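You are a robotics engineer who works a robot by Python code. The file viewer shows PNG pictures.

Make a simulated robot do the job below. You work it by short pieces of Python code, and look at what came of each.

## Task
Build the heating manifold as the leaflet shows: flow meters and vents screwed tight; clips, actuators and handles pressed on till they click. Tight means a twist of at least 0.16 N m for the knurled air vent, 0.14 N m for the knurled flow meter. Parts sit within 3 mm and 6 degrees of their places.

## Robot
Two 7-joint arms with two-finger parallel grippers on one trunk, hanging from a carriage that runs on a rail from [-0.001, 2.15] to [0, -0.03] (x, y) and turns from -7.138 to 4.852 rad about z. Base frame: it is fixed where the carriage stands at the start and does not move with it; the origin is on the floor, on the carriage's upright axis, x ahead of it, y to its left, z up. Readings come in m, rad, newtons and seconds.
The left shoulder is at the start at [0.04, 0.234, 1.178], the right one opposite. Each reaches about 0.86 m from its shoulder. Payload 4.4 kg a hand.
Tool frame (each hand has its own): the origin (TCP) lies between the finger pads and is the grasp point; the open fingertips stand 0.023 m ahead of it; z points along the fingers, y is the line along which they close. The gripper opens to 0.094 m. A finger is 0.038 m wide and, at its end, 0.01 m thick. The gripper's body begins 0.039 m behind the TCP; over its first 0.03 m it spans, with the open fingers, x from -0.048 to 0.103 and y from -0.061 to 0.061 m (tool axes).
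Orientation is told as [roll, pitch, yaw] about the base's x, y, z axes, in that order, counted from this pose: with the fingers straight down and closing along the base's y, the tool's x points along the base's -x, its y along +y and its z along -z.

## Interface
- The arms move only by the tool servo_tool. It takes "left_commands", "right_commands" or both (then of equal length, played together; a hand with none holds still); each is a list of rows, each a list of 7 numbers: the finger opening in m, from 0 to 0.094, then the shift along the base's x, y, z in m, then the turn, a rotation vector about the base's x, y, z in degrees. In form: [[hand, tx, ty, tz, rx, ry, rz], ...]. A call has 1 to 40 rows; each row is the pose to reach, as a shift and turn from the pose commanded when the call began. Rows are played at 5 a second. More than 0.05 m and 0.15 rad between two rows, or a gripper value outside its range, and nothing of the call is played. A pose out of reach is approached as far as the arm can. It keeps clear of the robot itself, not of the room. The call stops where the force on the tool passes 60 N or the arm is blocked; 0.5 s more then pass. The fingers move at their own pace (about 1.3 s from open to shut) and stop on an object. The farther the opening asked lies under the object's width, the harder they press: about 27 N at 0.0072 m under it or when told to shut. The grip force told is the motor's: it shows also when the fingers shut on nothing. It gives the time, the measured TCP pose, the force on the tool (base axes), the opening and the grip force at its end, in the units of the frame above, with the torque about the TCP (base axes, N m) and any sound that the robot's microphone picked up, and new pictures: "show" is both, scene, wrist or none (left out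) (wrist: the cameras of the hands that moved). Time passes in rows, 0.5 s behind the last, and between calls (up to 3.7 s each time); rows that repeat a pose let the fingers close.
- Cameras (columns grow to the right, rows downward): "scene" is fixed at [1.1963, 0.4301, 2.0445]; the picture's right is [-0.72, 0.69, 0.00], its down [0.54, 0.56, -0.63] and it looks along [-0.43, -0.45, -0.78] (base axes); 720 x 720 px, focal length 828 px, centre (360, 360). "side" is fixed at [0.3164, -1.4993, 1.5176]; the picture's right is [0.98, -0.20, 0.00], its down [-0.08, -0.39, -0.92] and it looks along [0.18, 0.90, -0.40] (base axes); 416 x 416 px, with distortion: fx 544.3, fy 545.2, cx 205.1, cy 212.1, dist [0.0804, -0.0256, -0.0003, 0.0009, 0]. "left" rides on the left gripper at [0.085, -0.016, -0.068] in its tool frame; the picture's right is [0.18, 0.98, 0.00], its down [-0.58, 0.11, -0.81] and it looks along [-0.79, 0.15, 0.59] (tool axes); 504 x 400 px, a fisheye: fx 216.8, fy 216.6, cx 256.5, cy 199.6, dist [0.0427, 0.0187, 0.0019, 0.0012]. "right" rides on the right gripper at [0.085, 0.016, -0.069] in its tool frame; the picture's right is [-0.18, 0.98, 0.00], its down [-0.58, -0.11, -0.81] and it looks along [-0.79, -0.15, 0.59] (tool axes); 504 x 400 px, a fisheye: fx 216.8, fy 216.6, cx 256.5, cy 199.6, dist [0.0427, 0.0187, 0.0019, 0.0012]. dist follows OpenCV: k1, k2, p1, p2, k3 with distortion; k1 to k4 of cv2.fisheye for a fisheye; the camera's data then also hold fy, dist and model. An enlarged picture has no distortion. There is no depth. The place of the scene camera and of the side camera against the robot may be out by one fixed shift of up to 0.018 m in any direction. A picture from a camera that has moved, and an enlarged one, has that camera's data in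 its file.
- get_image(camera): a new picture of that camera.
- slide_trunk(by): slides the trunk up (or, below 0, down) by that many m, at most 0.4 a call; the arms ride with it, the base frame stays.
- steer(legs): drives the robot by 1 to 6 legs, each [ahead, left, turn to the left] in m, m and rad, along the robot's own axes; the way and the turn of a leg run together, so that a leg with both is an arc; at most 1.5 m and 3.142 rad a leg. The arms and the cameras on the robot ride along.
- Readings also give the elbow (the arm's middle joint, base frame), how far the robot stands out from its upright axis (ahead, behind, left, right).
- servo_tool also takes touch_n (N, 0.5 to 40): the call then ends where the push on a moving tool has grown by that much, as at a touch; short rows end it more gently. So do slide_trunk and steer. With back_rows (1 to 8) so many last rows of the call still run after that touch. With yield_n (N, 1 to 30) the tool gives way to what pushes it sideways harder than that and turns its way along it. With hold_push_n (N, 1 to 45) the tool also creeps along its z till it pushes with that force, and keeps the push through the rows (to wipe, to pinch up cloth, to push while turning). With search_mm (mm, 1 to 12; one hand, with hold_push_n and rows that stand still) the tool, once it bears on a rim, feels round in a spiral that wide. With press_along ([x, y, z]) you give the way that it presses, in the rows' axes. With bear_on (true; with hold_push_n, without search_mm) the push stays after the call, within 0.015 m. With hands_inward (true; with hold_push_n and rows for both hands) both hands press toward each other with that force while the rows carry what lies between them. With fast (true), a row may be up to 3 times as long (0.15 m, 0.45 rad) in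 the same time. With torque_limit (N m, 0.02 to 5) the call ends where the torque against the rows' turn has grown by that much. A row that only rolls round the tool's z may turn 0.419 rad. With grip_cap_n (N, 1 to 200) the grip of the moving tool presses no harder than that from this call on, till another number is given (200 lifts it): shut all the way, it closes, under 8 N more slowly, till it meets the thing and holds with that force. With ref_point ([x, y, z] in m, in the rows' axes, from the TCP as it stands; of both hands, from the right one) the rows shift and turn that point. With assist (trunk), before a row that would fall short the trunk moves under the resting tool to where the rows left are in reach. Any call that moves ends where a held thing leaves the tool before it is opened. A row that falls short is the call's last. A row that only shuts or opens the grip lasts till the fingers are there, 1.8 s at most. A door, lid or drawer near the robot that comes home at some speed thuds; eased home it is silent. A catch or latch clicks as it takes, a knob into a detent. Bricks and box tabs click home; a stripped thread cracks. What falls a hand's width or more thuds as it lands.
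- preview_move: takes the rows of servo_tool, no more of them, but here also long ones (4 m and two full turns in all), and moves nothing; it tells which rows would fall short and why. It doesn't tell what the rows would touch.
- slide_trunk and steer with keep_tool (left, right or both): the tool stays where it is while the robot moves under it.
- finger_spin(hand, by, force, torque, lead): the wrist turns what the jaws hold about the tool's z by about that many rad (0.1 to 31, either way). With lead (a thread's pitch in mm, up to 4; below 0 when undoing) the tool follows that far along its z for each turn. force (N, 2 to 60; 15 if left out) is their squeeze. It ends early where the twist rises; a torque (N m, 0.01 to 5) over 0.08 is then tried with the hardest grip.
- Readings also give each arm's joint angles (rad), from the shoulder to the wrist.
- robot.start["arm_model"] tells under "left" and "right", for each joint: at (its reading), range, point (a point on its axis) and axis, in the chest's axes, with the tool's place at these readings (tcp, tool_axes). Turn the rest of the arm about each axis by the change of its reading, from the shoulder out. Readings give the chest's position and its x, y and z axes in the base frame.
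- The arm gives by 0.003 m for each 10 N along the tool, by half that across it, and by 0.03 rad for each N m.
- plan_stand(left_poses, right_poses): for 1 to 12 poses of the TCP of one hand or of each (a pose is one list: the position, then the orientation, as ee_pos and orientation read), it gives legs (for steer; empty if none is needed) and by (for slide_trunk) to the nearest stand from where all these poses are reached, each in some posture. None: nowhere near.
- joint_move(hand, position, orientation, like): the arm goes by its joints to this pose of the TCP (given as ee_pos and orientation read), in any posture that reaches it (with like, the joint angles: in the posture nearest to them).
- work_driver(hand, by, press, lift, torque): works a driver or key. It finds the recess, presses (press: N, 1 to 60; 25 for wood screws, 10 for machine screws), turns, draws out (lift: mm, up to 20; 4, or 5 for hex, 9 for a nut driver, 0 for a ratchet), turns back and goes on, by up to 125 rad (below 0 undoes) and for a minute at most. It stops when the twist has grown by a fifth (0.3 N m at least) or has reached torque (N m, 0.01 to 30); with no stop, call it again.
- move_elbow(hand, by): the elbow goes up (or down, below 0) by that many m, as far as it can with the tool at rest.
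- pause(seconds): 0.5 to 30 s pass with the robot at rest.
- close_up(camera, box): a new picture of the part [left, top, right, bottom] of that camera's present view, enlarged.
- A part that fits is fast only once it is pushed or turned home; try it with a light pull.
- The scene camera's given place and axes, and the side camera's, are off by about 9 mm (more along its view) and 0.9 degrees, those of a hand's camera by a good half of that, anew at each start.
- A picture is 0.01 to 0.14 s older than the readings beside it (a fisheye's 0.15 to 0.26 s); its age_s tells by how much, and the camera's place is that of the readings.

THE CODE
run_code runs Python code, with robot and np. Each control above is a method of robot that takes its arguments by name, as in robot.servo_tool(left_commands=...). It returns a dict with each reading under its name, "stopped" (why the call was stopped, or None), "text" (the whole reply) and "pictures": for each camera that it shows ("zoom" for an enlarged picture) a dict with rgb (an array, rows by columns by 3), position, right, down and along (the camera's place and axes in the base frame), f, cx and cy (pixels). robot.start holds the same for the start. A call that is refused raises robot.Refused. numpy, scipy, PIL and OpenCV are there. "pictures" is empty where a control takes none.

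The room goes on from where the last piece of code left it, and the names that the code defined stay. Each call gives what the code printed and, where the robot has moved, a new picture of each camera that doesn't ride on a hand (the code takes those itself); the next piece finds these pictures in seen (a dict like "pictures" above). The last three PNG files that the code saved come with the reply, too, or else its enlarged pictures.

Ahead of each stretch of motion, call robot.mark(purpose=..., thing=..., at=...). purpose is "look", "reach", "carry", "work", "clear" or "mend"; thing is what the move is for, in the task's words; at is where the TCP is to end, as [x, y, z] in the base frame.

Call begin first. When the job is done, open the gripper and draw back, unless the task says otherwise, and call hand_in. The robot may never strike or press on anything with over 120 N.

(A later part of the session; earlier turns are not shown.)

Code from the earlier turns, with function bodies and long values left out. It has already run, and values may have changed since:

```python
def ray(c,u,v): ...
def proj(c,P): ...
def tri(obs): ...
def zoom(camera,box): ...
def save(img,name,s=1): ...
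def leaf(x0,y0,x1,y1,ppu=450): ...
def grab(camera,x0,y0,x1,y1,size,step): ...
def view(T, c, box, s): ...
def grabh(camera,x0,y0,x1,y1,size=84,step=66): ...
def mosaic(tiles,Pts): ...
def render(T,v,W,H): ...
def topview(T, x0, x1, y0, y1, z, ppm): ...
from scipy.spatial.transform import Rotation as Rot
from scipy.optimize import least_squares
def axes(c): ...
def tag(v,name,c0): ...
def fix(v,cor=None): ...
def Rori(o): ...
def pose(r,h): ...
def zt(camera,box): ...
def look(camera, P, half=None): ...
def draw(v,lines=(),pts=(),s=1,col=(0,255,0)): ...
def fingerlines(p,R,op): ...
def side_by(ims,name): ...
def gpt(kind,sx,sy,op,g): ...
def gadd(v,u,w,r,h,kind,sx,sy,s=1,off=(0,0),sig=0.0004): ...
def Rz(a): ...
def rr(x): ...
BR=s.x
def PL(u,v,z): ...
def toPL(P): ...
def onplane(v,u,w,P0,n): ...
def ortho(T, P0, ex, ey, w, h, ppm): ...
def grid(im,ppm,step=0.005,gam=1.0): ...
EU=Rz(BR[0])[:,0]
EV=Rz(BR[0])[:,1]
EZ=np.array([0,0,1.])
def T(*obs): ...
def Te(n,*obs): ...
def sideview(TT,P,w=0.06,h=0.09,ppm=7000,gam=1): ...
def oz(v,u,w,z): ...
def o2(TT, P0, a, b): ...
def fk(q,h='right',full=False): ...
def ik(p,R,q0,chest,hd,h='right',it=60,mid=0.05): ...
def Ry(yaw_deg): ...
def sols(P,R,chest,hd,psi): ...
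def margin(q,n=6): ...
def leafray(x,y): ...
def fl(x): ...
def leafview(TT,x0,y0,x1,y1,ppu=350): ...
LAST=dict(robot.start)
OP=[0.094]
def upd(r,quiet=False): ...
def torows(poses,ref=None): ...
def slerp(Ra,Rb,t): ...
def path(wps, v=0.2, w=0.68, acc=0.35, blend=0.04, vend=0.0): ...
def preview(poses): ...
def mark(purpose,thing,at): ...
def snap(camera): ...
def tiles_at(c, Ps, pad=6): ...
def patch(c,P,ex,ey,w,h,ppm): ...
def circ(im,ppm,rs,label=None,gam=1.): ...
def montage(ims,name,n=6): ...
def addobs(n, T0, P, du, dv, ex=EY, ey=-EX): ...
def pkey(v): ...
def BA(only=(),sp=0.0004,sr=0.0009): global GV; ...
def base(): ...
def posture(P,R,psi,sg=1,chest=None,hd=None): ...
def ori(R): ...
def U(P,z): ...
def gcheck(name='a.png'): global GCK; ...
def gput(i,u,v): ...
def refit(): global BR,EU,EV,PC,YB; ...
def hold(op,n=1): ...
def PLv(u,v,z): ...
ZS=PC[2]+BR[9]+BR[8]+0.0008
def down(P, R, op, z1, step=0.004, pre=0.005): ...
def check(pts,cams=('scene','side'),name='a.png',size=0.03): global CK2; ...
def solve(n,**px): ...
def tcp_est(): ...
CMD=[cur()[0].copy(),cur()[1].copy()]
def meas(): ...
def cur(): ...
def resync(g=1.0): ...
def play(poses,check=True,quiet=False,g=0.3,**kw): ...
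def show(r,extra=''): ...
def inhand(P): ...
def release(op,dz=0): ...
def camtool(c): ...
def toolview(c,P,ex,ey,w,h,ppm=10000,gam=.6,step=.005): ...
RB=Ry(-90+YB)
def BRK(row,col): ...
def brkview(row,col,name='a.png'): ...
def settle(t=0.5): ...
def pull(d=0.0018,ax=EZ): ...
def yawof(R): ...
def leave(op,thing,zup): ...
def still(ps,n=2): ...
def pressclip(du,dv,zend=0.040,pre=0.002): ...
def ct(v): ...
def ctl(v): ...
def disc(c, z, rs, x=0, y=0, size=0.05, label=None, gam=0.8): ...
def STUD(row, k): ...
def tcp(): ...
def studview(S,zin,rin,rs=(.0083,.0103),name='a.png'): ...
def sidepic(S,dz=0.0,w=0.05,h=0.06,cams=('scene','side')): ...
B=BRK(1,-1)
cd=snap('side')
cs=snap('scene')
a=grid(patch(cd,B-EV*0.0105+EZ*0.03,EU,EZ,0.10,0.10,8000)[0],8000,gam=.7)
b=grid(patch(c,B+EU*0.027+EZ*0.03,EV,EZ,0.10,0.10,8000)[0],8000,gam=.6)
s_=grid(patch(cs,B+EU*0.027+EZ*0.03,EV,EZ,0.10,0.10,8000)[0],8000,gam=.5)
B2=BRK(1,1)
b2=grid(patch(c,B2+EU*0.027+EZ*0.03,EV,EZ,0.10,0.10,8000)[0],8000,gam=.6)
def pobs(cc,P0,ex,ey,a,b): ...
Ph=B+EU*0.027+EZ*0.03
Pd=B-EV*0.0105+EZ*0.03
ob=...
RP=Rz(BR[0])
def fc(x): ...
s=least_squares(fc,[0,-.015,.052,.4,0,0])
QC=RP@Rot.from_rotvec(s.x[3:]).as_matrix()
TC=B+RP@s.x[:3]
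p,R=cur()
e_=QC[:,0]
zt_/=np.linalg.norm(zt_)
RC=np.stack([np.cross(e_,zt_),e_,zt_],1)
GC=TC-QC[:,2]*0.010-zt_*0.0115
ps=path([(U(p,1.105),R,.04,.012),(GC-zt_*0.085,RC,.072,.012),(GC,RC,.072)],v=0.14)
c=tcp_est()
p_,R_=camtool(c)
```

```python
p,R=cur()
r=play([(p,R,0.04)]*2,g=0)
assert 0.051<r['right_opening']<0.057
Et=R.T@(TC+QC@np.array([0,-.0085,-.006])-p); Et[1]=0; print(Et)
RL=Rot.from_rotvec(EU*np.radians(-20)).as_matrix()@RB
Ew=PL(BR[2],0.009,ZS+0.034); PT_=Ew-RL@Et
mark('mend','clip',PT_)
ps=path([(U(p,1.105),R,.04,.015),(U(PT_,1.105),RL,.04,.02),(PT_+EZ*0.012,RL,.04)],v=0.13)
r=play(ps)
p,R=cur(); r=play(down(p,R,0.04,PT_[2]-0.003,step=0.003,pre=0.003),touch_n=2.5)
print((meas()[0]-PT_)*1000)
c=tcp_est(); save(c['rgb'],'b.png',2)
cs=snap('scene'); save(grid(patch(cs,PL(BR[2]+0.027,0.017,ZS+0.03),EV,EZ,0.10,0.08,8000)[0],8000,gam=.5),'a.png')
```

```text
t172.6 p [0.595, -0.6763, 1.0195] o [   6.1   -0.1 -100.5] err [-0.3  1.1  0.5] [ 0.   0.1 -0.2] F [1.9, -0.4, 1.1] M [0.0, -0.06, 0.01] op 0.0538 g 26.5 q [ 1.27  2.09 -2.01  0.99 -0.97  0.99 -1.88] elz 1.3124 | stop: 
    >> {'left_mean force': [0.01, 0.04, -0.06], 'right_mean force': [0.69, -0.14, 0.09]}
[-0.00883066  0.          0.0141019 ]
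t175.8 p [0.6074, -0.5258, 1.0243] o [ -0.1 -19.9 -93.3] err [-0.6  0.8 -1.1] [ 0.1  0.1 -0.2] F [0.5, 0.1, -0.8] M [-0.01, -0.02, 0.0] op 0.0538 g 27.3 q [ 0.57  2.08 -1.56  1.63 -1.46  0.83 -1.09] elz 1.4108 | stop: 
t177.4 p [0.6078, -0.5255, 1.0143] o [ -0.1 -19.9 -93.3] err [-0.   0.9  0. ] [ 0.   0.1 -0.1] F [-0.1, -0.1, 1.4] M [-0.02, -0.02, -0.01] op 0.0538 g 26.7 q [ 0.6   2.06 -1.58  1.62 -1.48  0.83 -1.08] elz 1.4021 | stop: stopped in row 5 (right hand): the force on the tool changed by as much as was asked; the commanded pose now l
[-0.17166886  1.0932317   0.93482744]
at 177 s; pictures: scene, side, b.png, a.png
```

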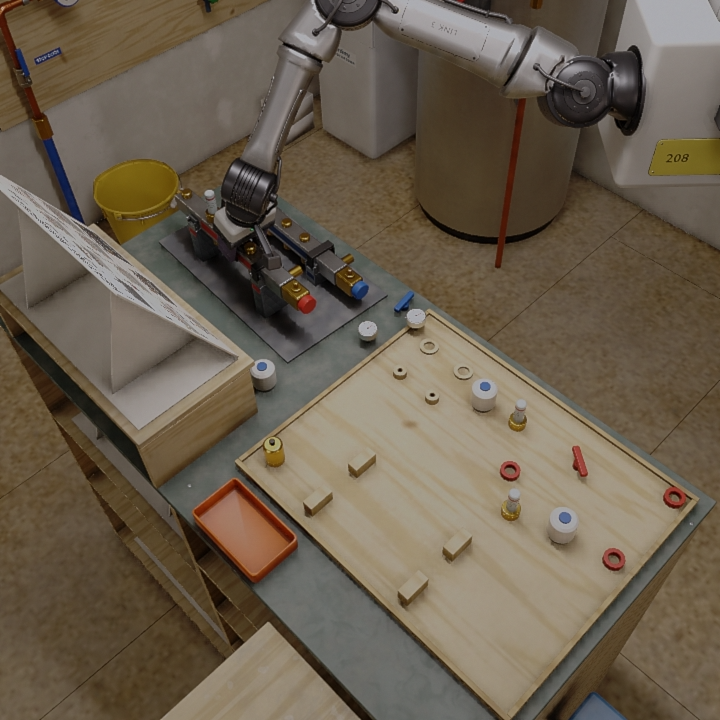

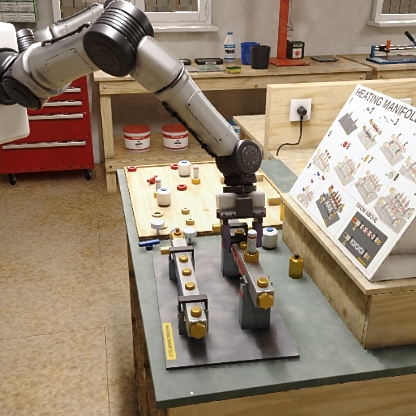

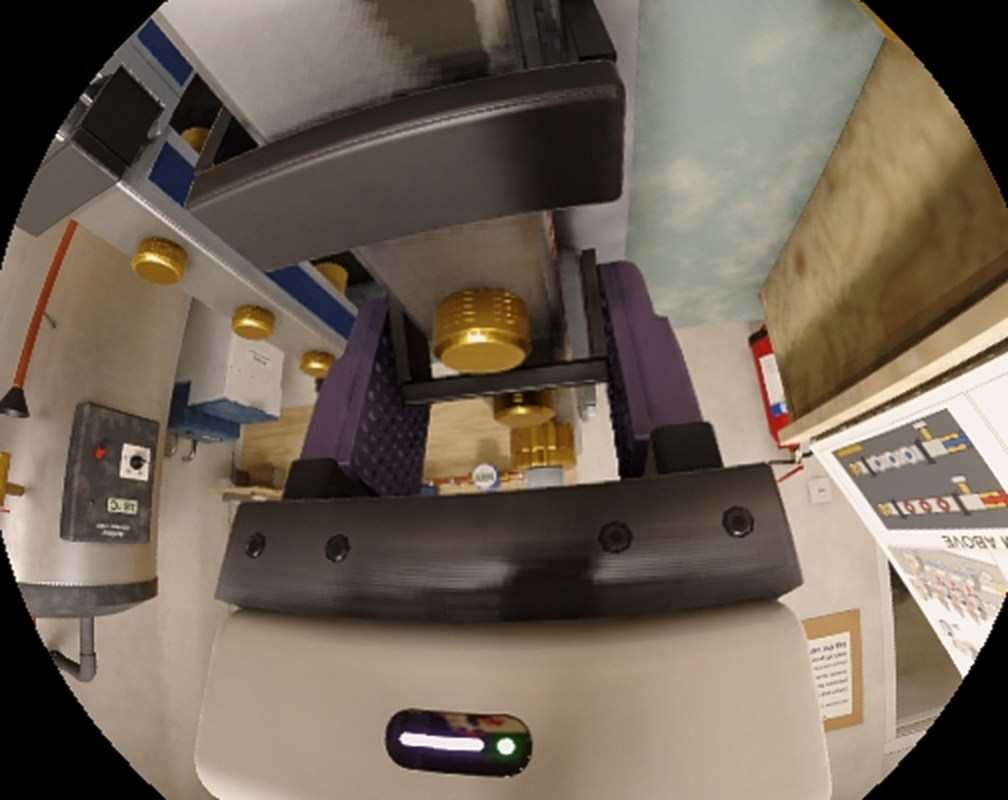

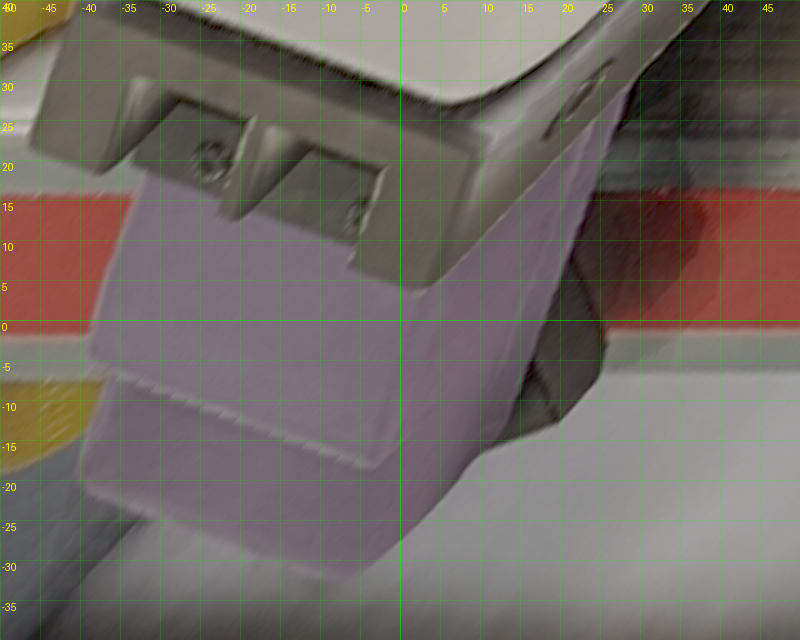

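```python
p,R=cur(); G2=PL(BR[2],0.0185,ZS+0.034+0.012)
r=play([(p,R,0.068)],g=0,check=False)
r=play(still(path([(G2,RB,.068)],v=0.1,w=0.5),2))
c,p=tcp(); dz=p[2]-(ZS+0.040); print(dz)
a=toolview(c,[0,0,dz],[0,1,0],[1,0,0],0.08,0.05); b=toolview(c,[0.0085,0,0.023],[0,1,0],[0,0,1],0.08,0.06)
cs=snap('scene'); s_=grid(patch(cs,PL(BR[2],0.0185,ZS+0.040),EU,EV,0.08,0.05,10000)[0],10000,gam=.5)
montage([a,b,s_],'a.png',2)
```

```text
t178.2 p [0.6078, -0.5254, 1.0143] o [ -0.1 -19.9 -93.3] err [-0.  1.  0.] [ 0.   0.1 -0.1] F [0.2, -0.2, 1.2] M [-0.01, 0.0, -0.01] op 0.0686 g 0.0 q [ 0.6   2.06 -1.58  1.62 -1.48  0.83 -1.08] elz 1.4021 | stop: 
    >> {'left_mean force': [-0.12, -0.23, -0.01], 'right_mean force': [0.16, -0.02, 0.21]}
t179.9 p [0.6072, -0.5297, 1.0159] o [  0.1  -0.2 -93.2] err [-0.6  0.5  0.8] [-0.2 -0.  -0.1] F [-0.2, -0.6, 0.5] M [-0.02, 0.05, -0.02] op 0.0686 g 0.0 q [ 0.87  2.09 -1.74  1.48 -1.06  0.86 -1.55] elz 1.3783 | stop: 
    >> {'left_mean force': [-0.26, -0.02, -0.7], 'right_mean force': [-0.14, 0.12, -0.05]}
0.006519316540587017
at 180 s; pictures: scene, side, a.png
```

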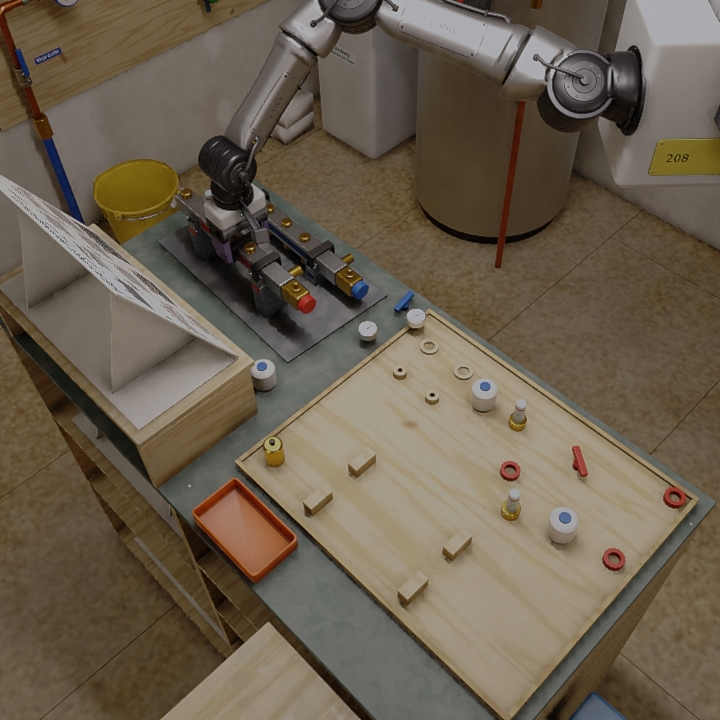

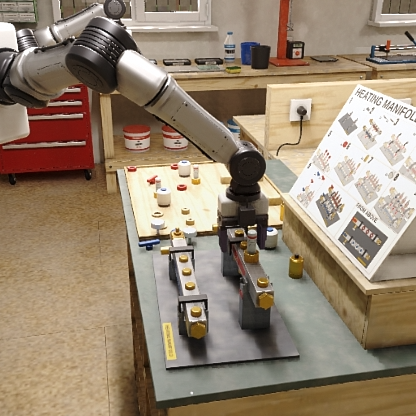

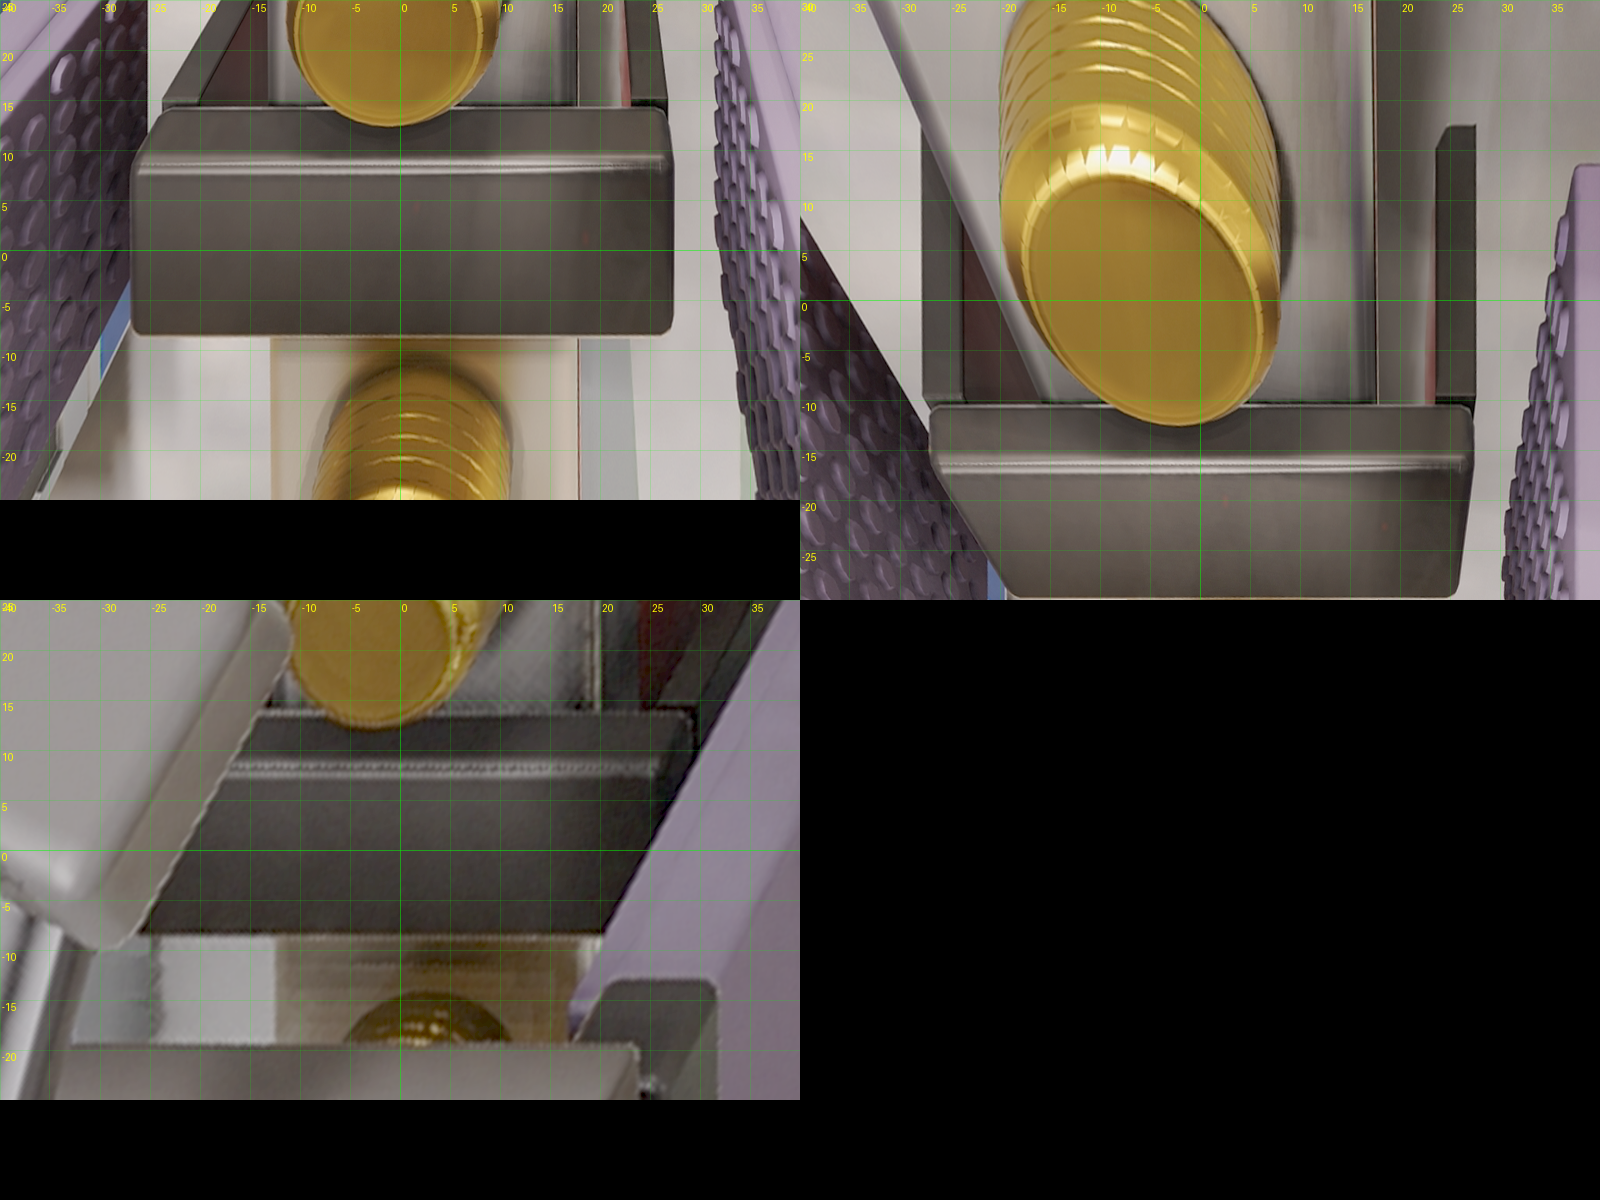

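```python
p,R=cur(); B=BRK(1,-1)
mark('mend','clip',B+EZ*0.046)
r=play([(p,R,0.04)]*2,g=0,check=False); assert 0.051<r['right_opening']<0.056
ps=path([(U(p,1.10),R,.04,.012),(U(B,1.10),RB,.04,.012),(B+EZ*0.067+EV*0.0008+EU*0.0003,RB,.04)],v=0.14)
r=play(still(ps)); brkview(1,-1)
```

```text
t180.9 p [0.6072, -0.5297, 1.0159] o [  0.1  -0.3 -93.2] err [-0.4  0.4  0.5] [-0.3 -0.  -0. ] F [-1.1, -0.8, 0.4] M [-0.02, 0.02, 0.01] op 0.0532 g 26.9 q [ 0.87  2.09 -1.74  1.48 -1.06  0.86 -1.55] elz 1.3783 | stop: 
    >> {'left_mean force': [-0.24, -0.03, -0.02], 'right_mean force': [0.06, 0.16, 0.08]}
t183.8 p [0.6012, -0.6585, 1.0351] o [ -0.3   0.1 -93.2] err [ 0.2 -0.  -1. ] [ 0.1  0.3 -0.1] F [-0.3, -0.1, 0.2] M [0.0, -0.03, 0.0] op 0.0532 g 26.8 q [ 1.1   2.04 -1.94  1.   -0.89  1.08 -1.99] elz 1.3347 | stop: 
    >> {'left_mean force': [-0.07, 0.27, -0.11], 'right_mean force': [0.45, 0.0, -0.11]}
cam-tcp [  61.1 -108.4 1036.4] read [  60.5 -110.  1035.1] cmd [  60.3 -110.  1035.8] bracket [  60.  -110.8  969.1]
at 184 s; pictures: scene, side, a.png
```

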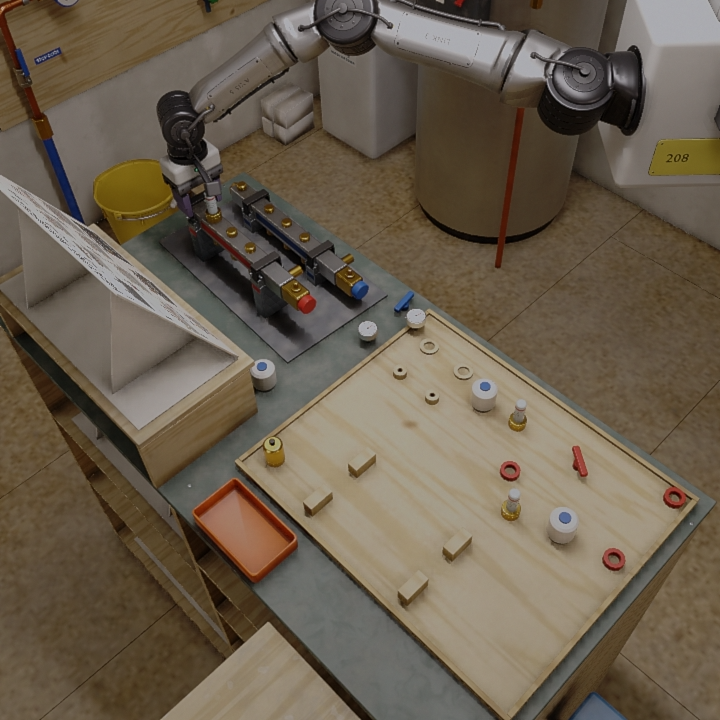

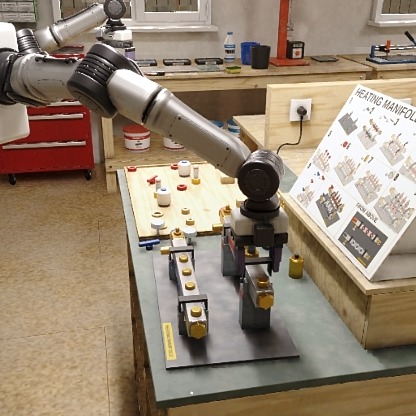

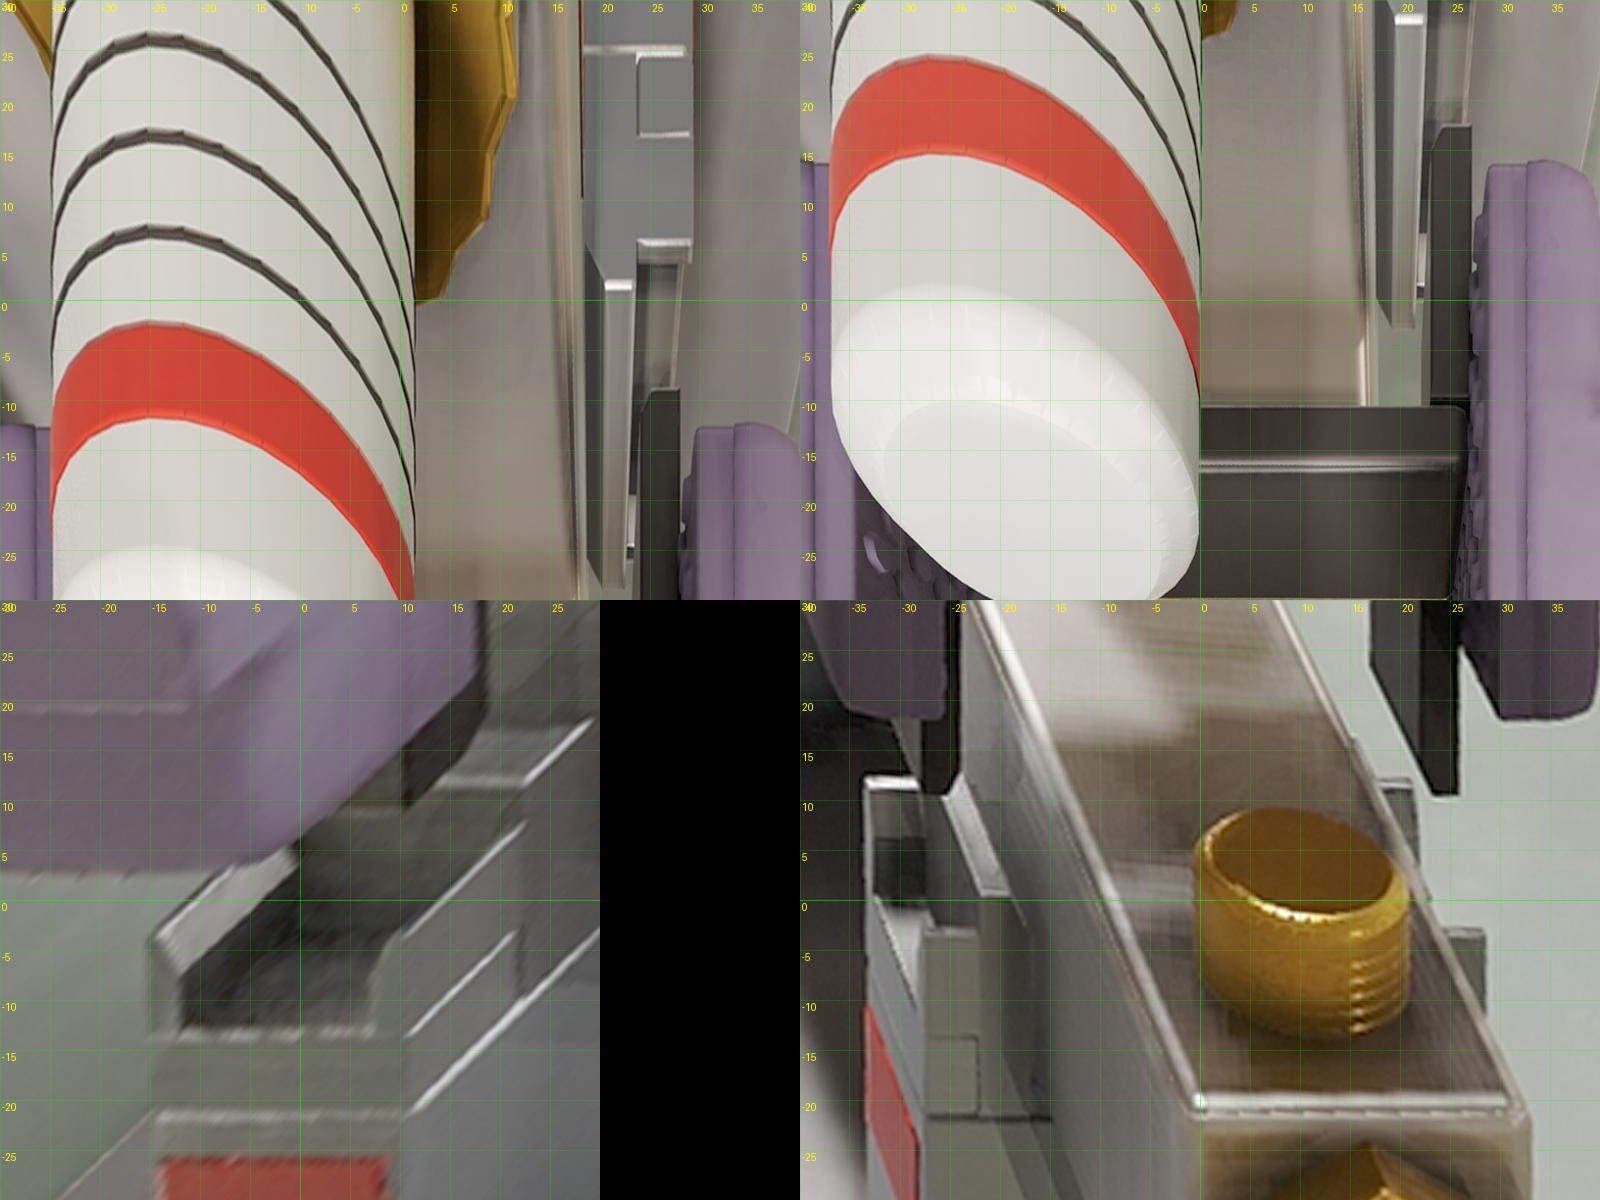

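```python
p,R=cur(); P1=p+EU*0.0002-EV*0.0011
mark('mend','clip',B+EZ*0.047)
r=play(down(P1,R,0.04,B[2]+0.041,pre=0.001),touch_n=8)
print('depth',round((meas()[0][2]-B[2])*1000,1))
if r.get('heard') and 'snap' in r['heard']: pull()
```

```text
t186.0 p [0.6009, -0.6596, 1.0158] o [ -0.3  -0.1 -93.3] err [-0.3  0.   0. ] [-0.1  0.2 -0.2] F [-0.1, 0.6, 0.4] M [-0.13, -0.01, -0.01] op 0.0532 g 26.9 q [ 1.14  2.01 -2.02  0.97 -0.87  1.05 -2.  ] elz 1.3222 | stop: stopped in row 8 (right hand): the force on the tool changed by as much as was asked; the commanded pose now l
    >> {'heard': 'snap'}
depth 46.7
pull: F [0.12, -1.88, -4.21] moved 0.0 mm None None
at 187 s; pictures: scene, side
```

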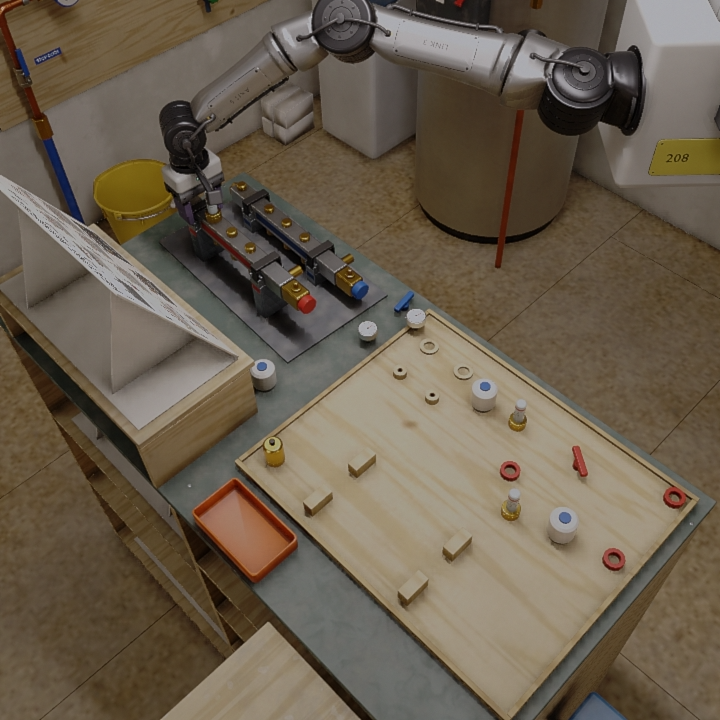

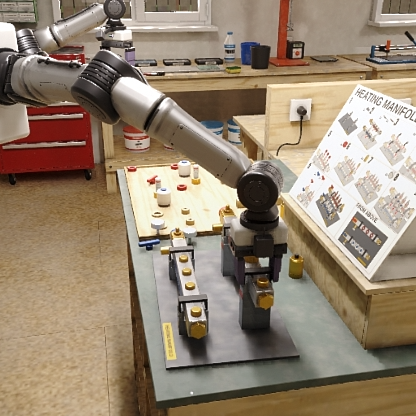

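```python
p,R=leave(0.066,'clip',1.10)
S=STUD(1,1); ZB=ZS+0.034
G1=U(S+EU*0.0008+EV*0.0004,ZB+0.0345)
mark('reach','flow meter',G1)
ps=path([(U(p,1.104),R,.06,.012),(U(G1,1.104),RB,.044,.012),(G1,RB,.04)],v=0.14)
r=play(still(ps)); c,p=tcp(); print(toPL(p))
montage([disc(c,p[2]-ZB-0.001,[.0143]),disc(c,p[2]-ZB-.019,[.0143,.0083])]+sidepic(S,0.005,0.05,0.05),'a.png',4)
```

```text
t190.4 p [0.6044, -0.6132, 1.0367] o [  0.1  -0.1 -93.3] err [ 0.4  0.5 -0.9] [-0.1 -0.1 -0.1] F [0.1, 1.0, -0.2] M [-0.04, 0.01, 0.0] op 0.0407 g 0.1 q [ 0.97  2.08 -1.84  1.21 -0.92  0.99 -1.84] elz 1.3645 | stop: 
    >> {'left_mean force': [0.41, 0.12, 0.03], 'right_mean force': [-0.29, -0.19, 0.09]}
[ 0.06099346 -0.06471961  1.03737271]
at 190 s; pictures: scene, side, a.png
```

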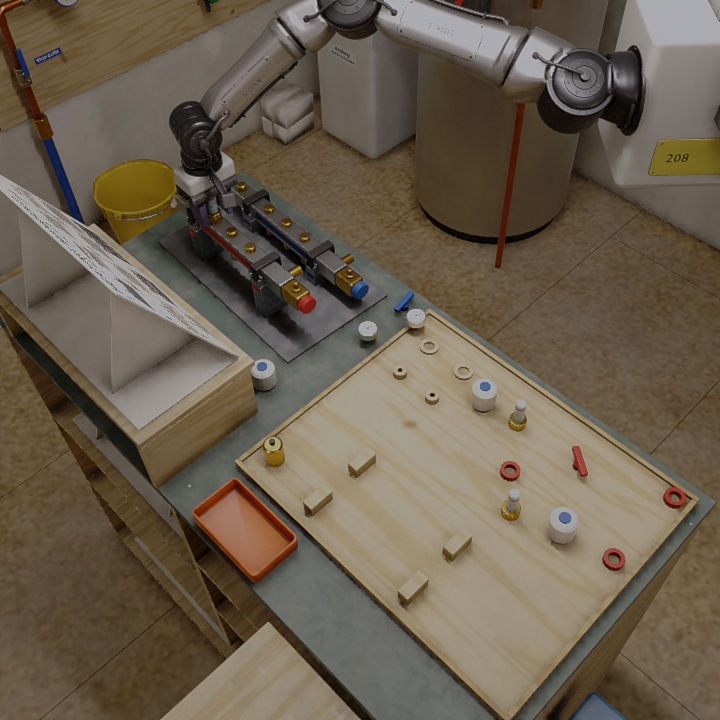

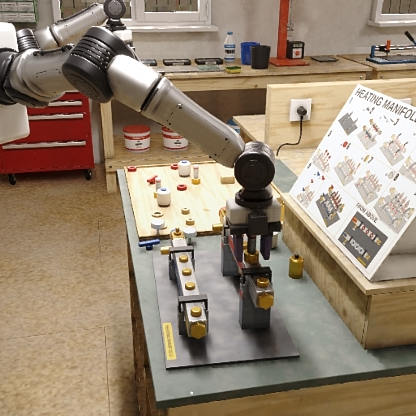

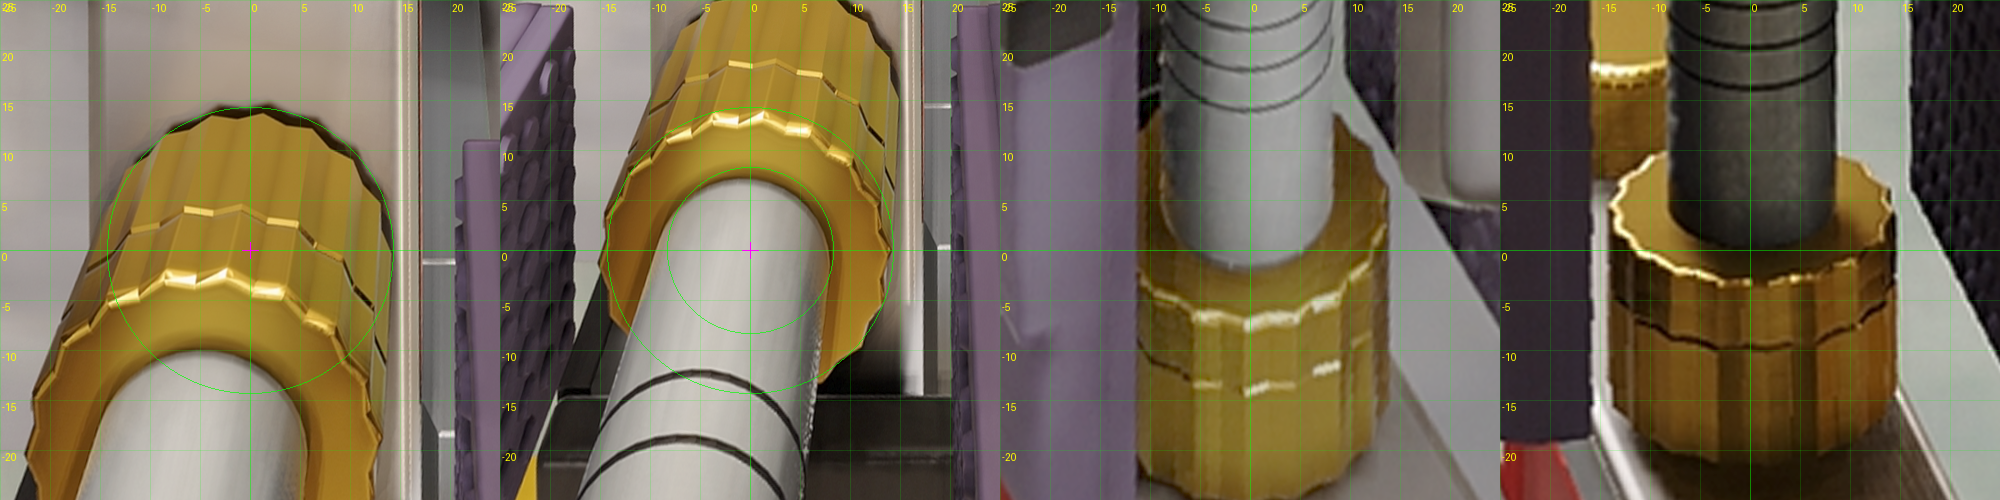

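```python
def turn(theta,step=0.12,lead=1.5,limit=None,op=None,tail=0,**kw):
    # clockwise from above (about the tool's z) by theta rad
    p,R=cur(); op=OP[0] if op is None else op; n=int(np.ceil(abs(theta)/step-1e-9)); y0=yawof(meas()[1]); q70=LAST['right_joint angles'][6]
    rows=[[op,0,0,-lead/1000*theta*k/n/(2*np.pi),0,0,-float(np.degrees(theta*k/n))] for k in range(1,n+1)]; rows+=[rows[-1]]*tail
    if limit: kw['torque_limit']=limit
    r=robot.servo_tool(right_commands=rows,**kw); upd(r,True); OP[0]=op
    d=(y0-yawof(meas()[1]))%360
    if theta<0: d-=360
    if theta>0 and d>350: d-=360
    a=np.radians(d) if r['stopped'] else theta
    CMD[0]=p-EZ*lead/1000*a/(2*np.pi); CMD[1]=Rz(-a)@R
    show(r,'turned %.1f deg, err %s'%(d,np.round((meas()[0]-CMD[0])*1000,1))); return r,d
p,R=cur(); mark('work','flow meter',p)
r=play([(p,R,0.015)]*2,g=0,check=False)
r,d=turn(1.0,step=0.08,limit=0.12); print(r['stopped'])
```

```text
t191.6 p [0.6043, -0.6133, 1.0367] o [  0.1  -0.1 -93.3] err [ 0.2  0.2 -0.7] [-0.1 -0.1 -0.1] F [0.0, -0.1, 0.0] M [-0.01, 0.0, 0.01] op 0.0281 g 26.8 q [ 0.97  2.08 -1.84  1.21 -0.92  0.99 -1.84] elz 1.3645 | stop: 
    >> {'left_mean force': [0.09, -0.21, 0.15], 'right_mean force': [-0.14, 0.31, 0.0]}
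t194.6 p [0.6017, -0.6123, 1.0377] o [   0.1   -0.1 -150.5] turned 57.2 deg, err [-2.4  1.2  0.6] F [-4.9, -0.3, 1.6] M [0.12, 0.03, 0.03] op 0.0281 g 26.8 q [ 0.79  2.06 -1.82  1.21 -0.74  0.92 -0.93] elz 1.3806 | stop: 
None
at 195 s; pictures: scene, side
```

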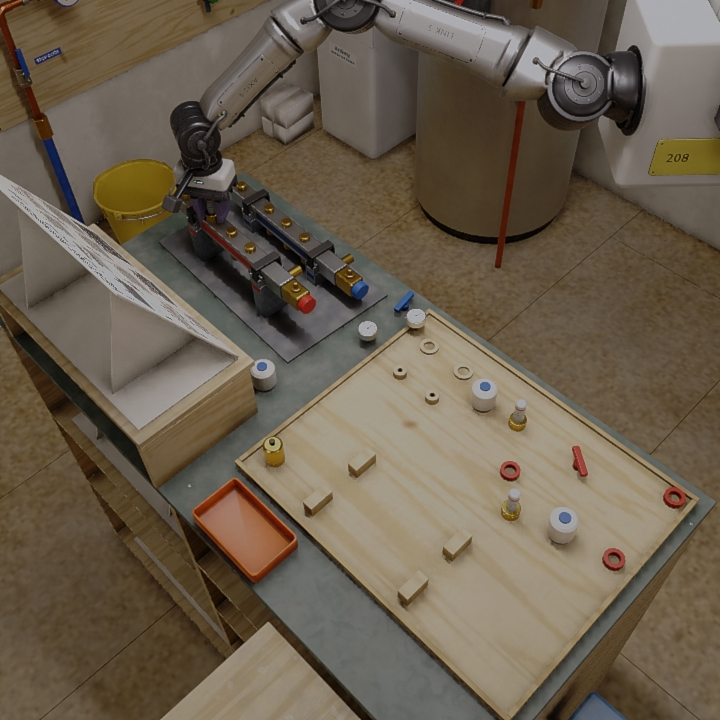

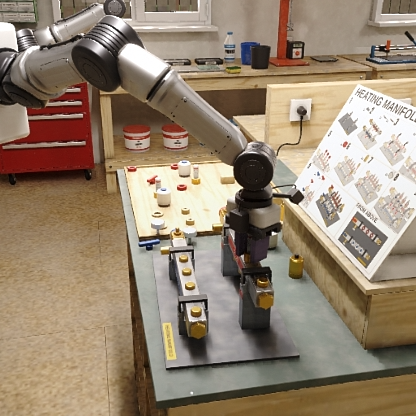

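```python
def turn(theta,step=0.12,lead=1.5,limit=None,op=None,tail=0,shift=(0,0,0),**kw):
    p,R=cur(); op=OP[0] if op is None else op; n=int(np.ceil(abs(theta)/step-1e-9)); y0=yawof(meas()[1]); sh=np.array(shift,float)
    rows=[[op]+[float(x) for x in sh*min(1,k/3)-EZ*lead/1000*theta*k/n/(2*np.pi)]+[0,0,-float(np.degrees(theta*k/n))] for k in range(1,n+1)]; rows+=[rows[-1]]*tail
    if limit: kw['torque_limit']=limit
    r=robot.servo_tool(right_commands=rows,**kw); upd(r,True); OP[0]=op
    d=(y0-yawof(meas()[1]))%360
    if theta<0: d-=360
    if theta>0 and d>350: d-=360
    a=np.radians(d) if r['stopped'] else theta
    CMD[0]=p+sh*min(1,abs(a/theta)*n/3)-EZ*lead/1000*a/(2*np.pi); CMD[1]=Rz(-a)@R
    show(r,'turned %.1f deg, err %s'%(d,np.round((meas()[0]-CMD[0])*1000,1))); return r,d
def ease(k=0.00012):
    f=np.array(LAST['right_force']); return np.array([f[0]*k,f[1]*k,0])
r,d=turn(1.5,step=0.1,limit=0.12,shift=ease()); print(r['stopped'])
```

```text
t198.1 p [0.6025, -0.6117, 1.0358] o [ -0.1  -0.3 123.6] turned 86.0 deg, err [-1.   1.9 -1. ] F [0.1, 3.7, 1.5] M [0.01, 0.01, 0.04] op 0.0281 g 26.9 q [ 0.47  2.03 -1.78  1.21 -0.38  0.83  0.38] elz 1.3972 | stop: 
None
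at 198 s; pictures: scene, side
```

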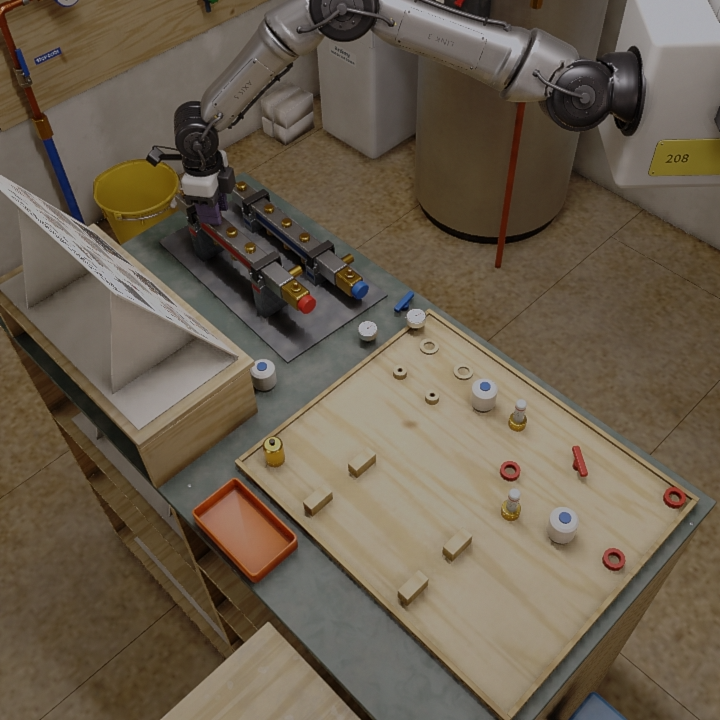

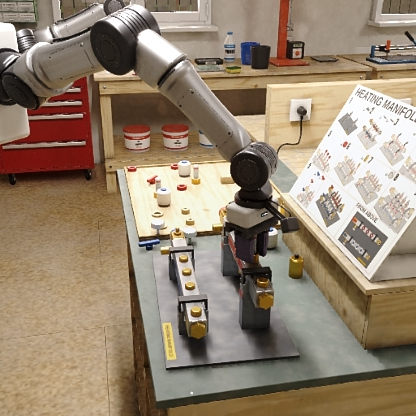

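```python
print(LAST["right joints allow a turn about the tool's z of"])
r,d=turn(2.3,step=0.1,limit=0.12,shift=ease()); print(r['stopped'])
montage(sidepic(S,0.005,0.05,0.05),'a.png',4)
```

```text
[3.316, -3.665]
t203.0 p [0.6041, -0.6124, 1.0364] o [-0.1  0.  -7.9] turned 131.5 deg, err [0.6 0.7 0.2] F [-0.6, 0.9, -0.4] M [-0.03, 0.02, 0.02] op 0.0281 g 27.0 q [-0.11  1.99 -1.65  1.2   0.24  0.8   2.3 ] elz 1.4013 | stop: 
None
at 203 s; pictures: scene, side, a.png
```

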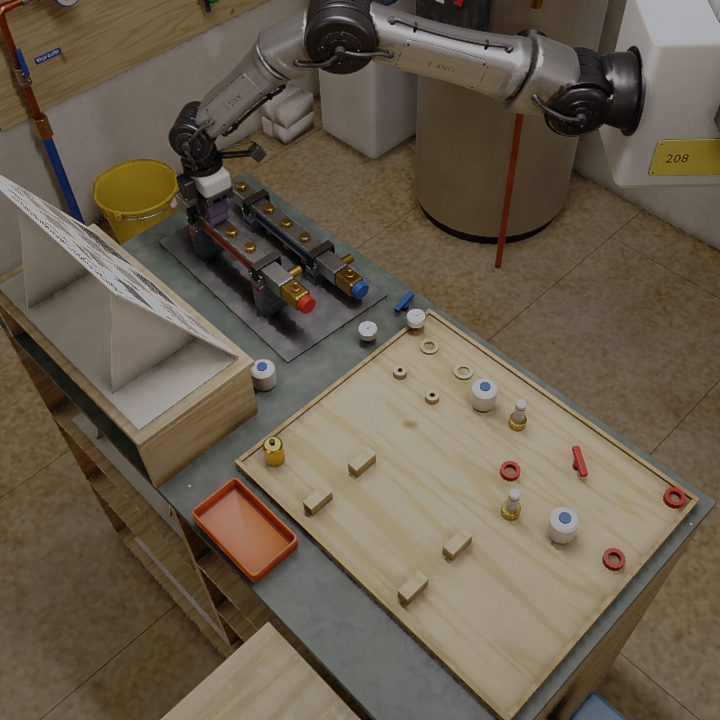

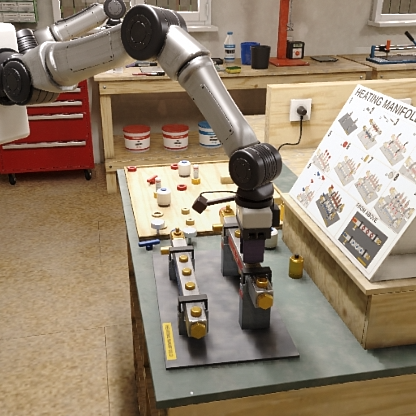

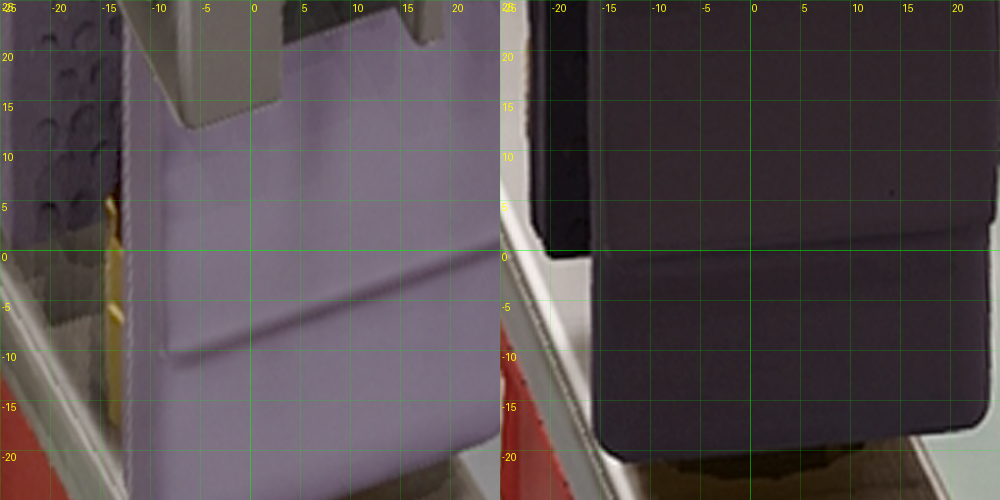

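```python
print(LAST["right joints allow a turn about the tool's z of"])
r,d=turn(0.6,step=0.08,limit=0.12); print(r['stopped'])
c,p=tcp(); save(c['rgb'],'b.png',2)
montage([toolview(c,[0.0143,0,0.030],[0,1,0],[0,0,1],0.05,0.03,ppm=20000,gam=.7,step=.002)],'a.png')
```

```text
[1.047, -6.109]
t204.9 p [0.6037, -0.6127, 1.0362] o [ -0.2  -0.3 -42.5] turned 34.6 deg, err [0.2 0.4 0.1] F [2.1, -2.6, 0.3] M [0.04, -0.02, 0.04] op 0.0281 g 27.0 q [-0.26  1.99 -1.61  1.21  0.4   0.82  2.8 ] elz 1.3978 | stop: 
None
at 205 s; pictures: scene, side, b.png, a.png
```

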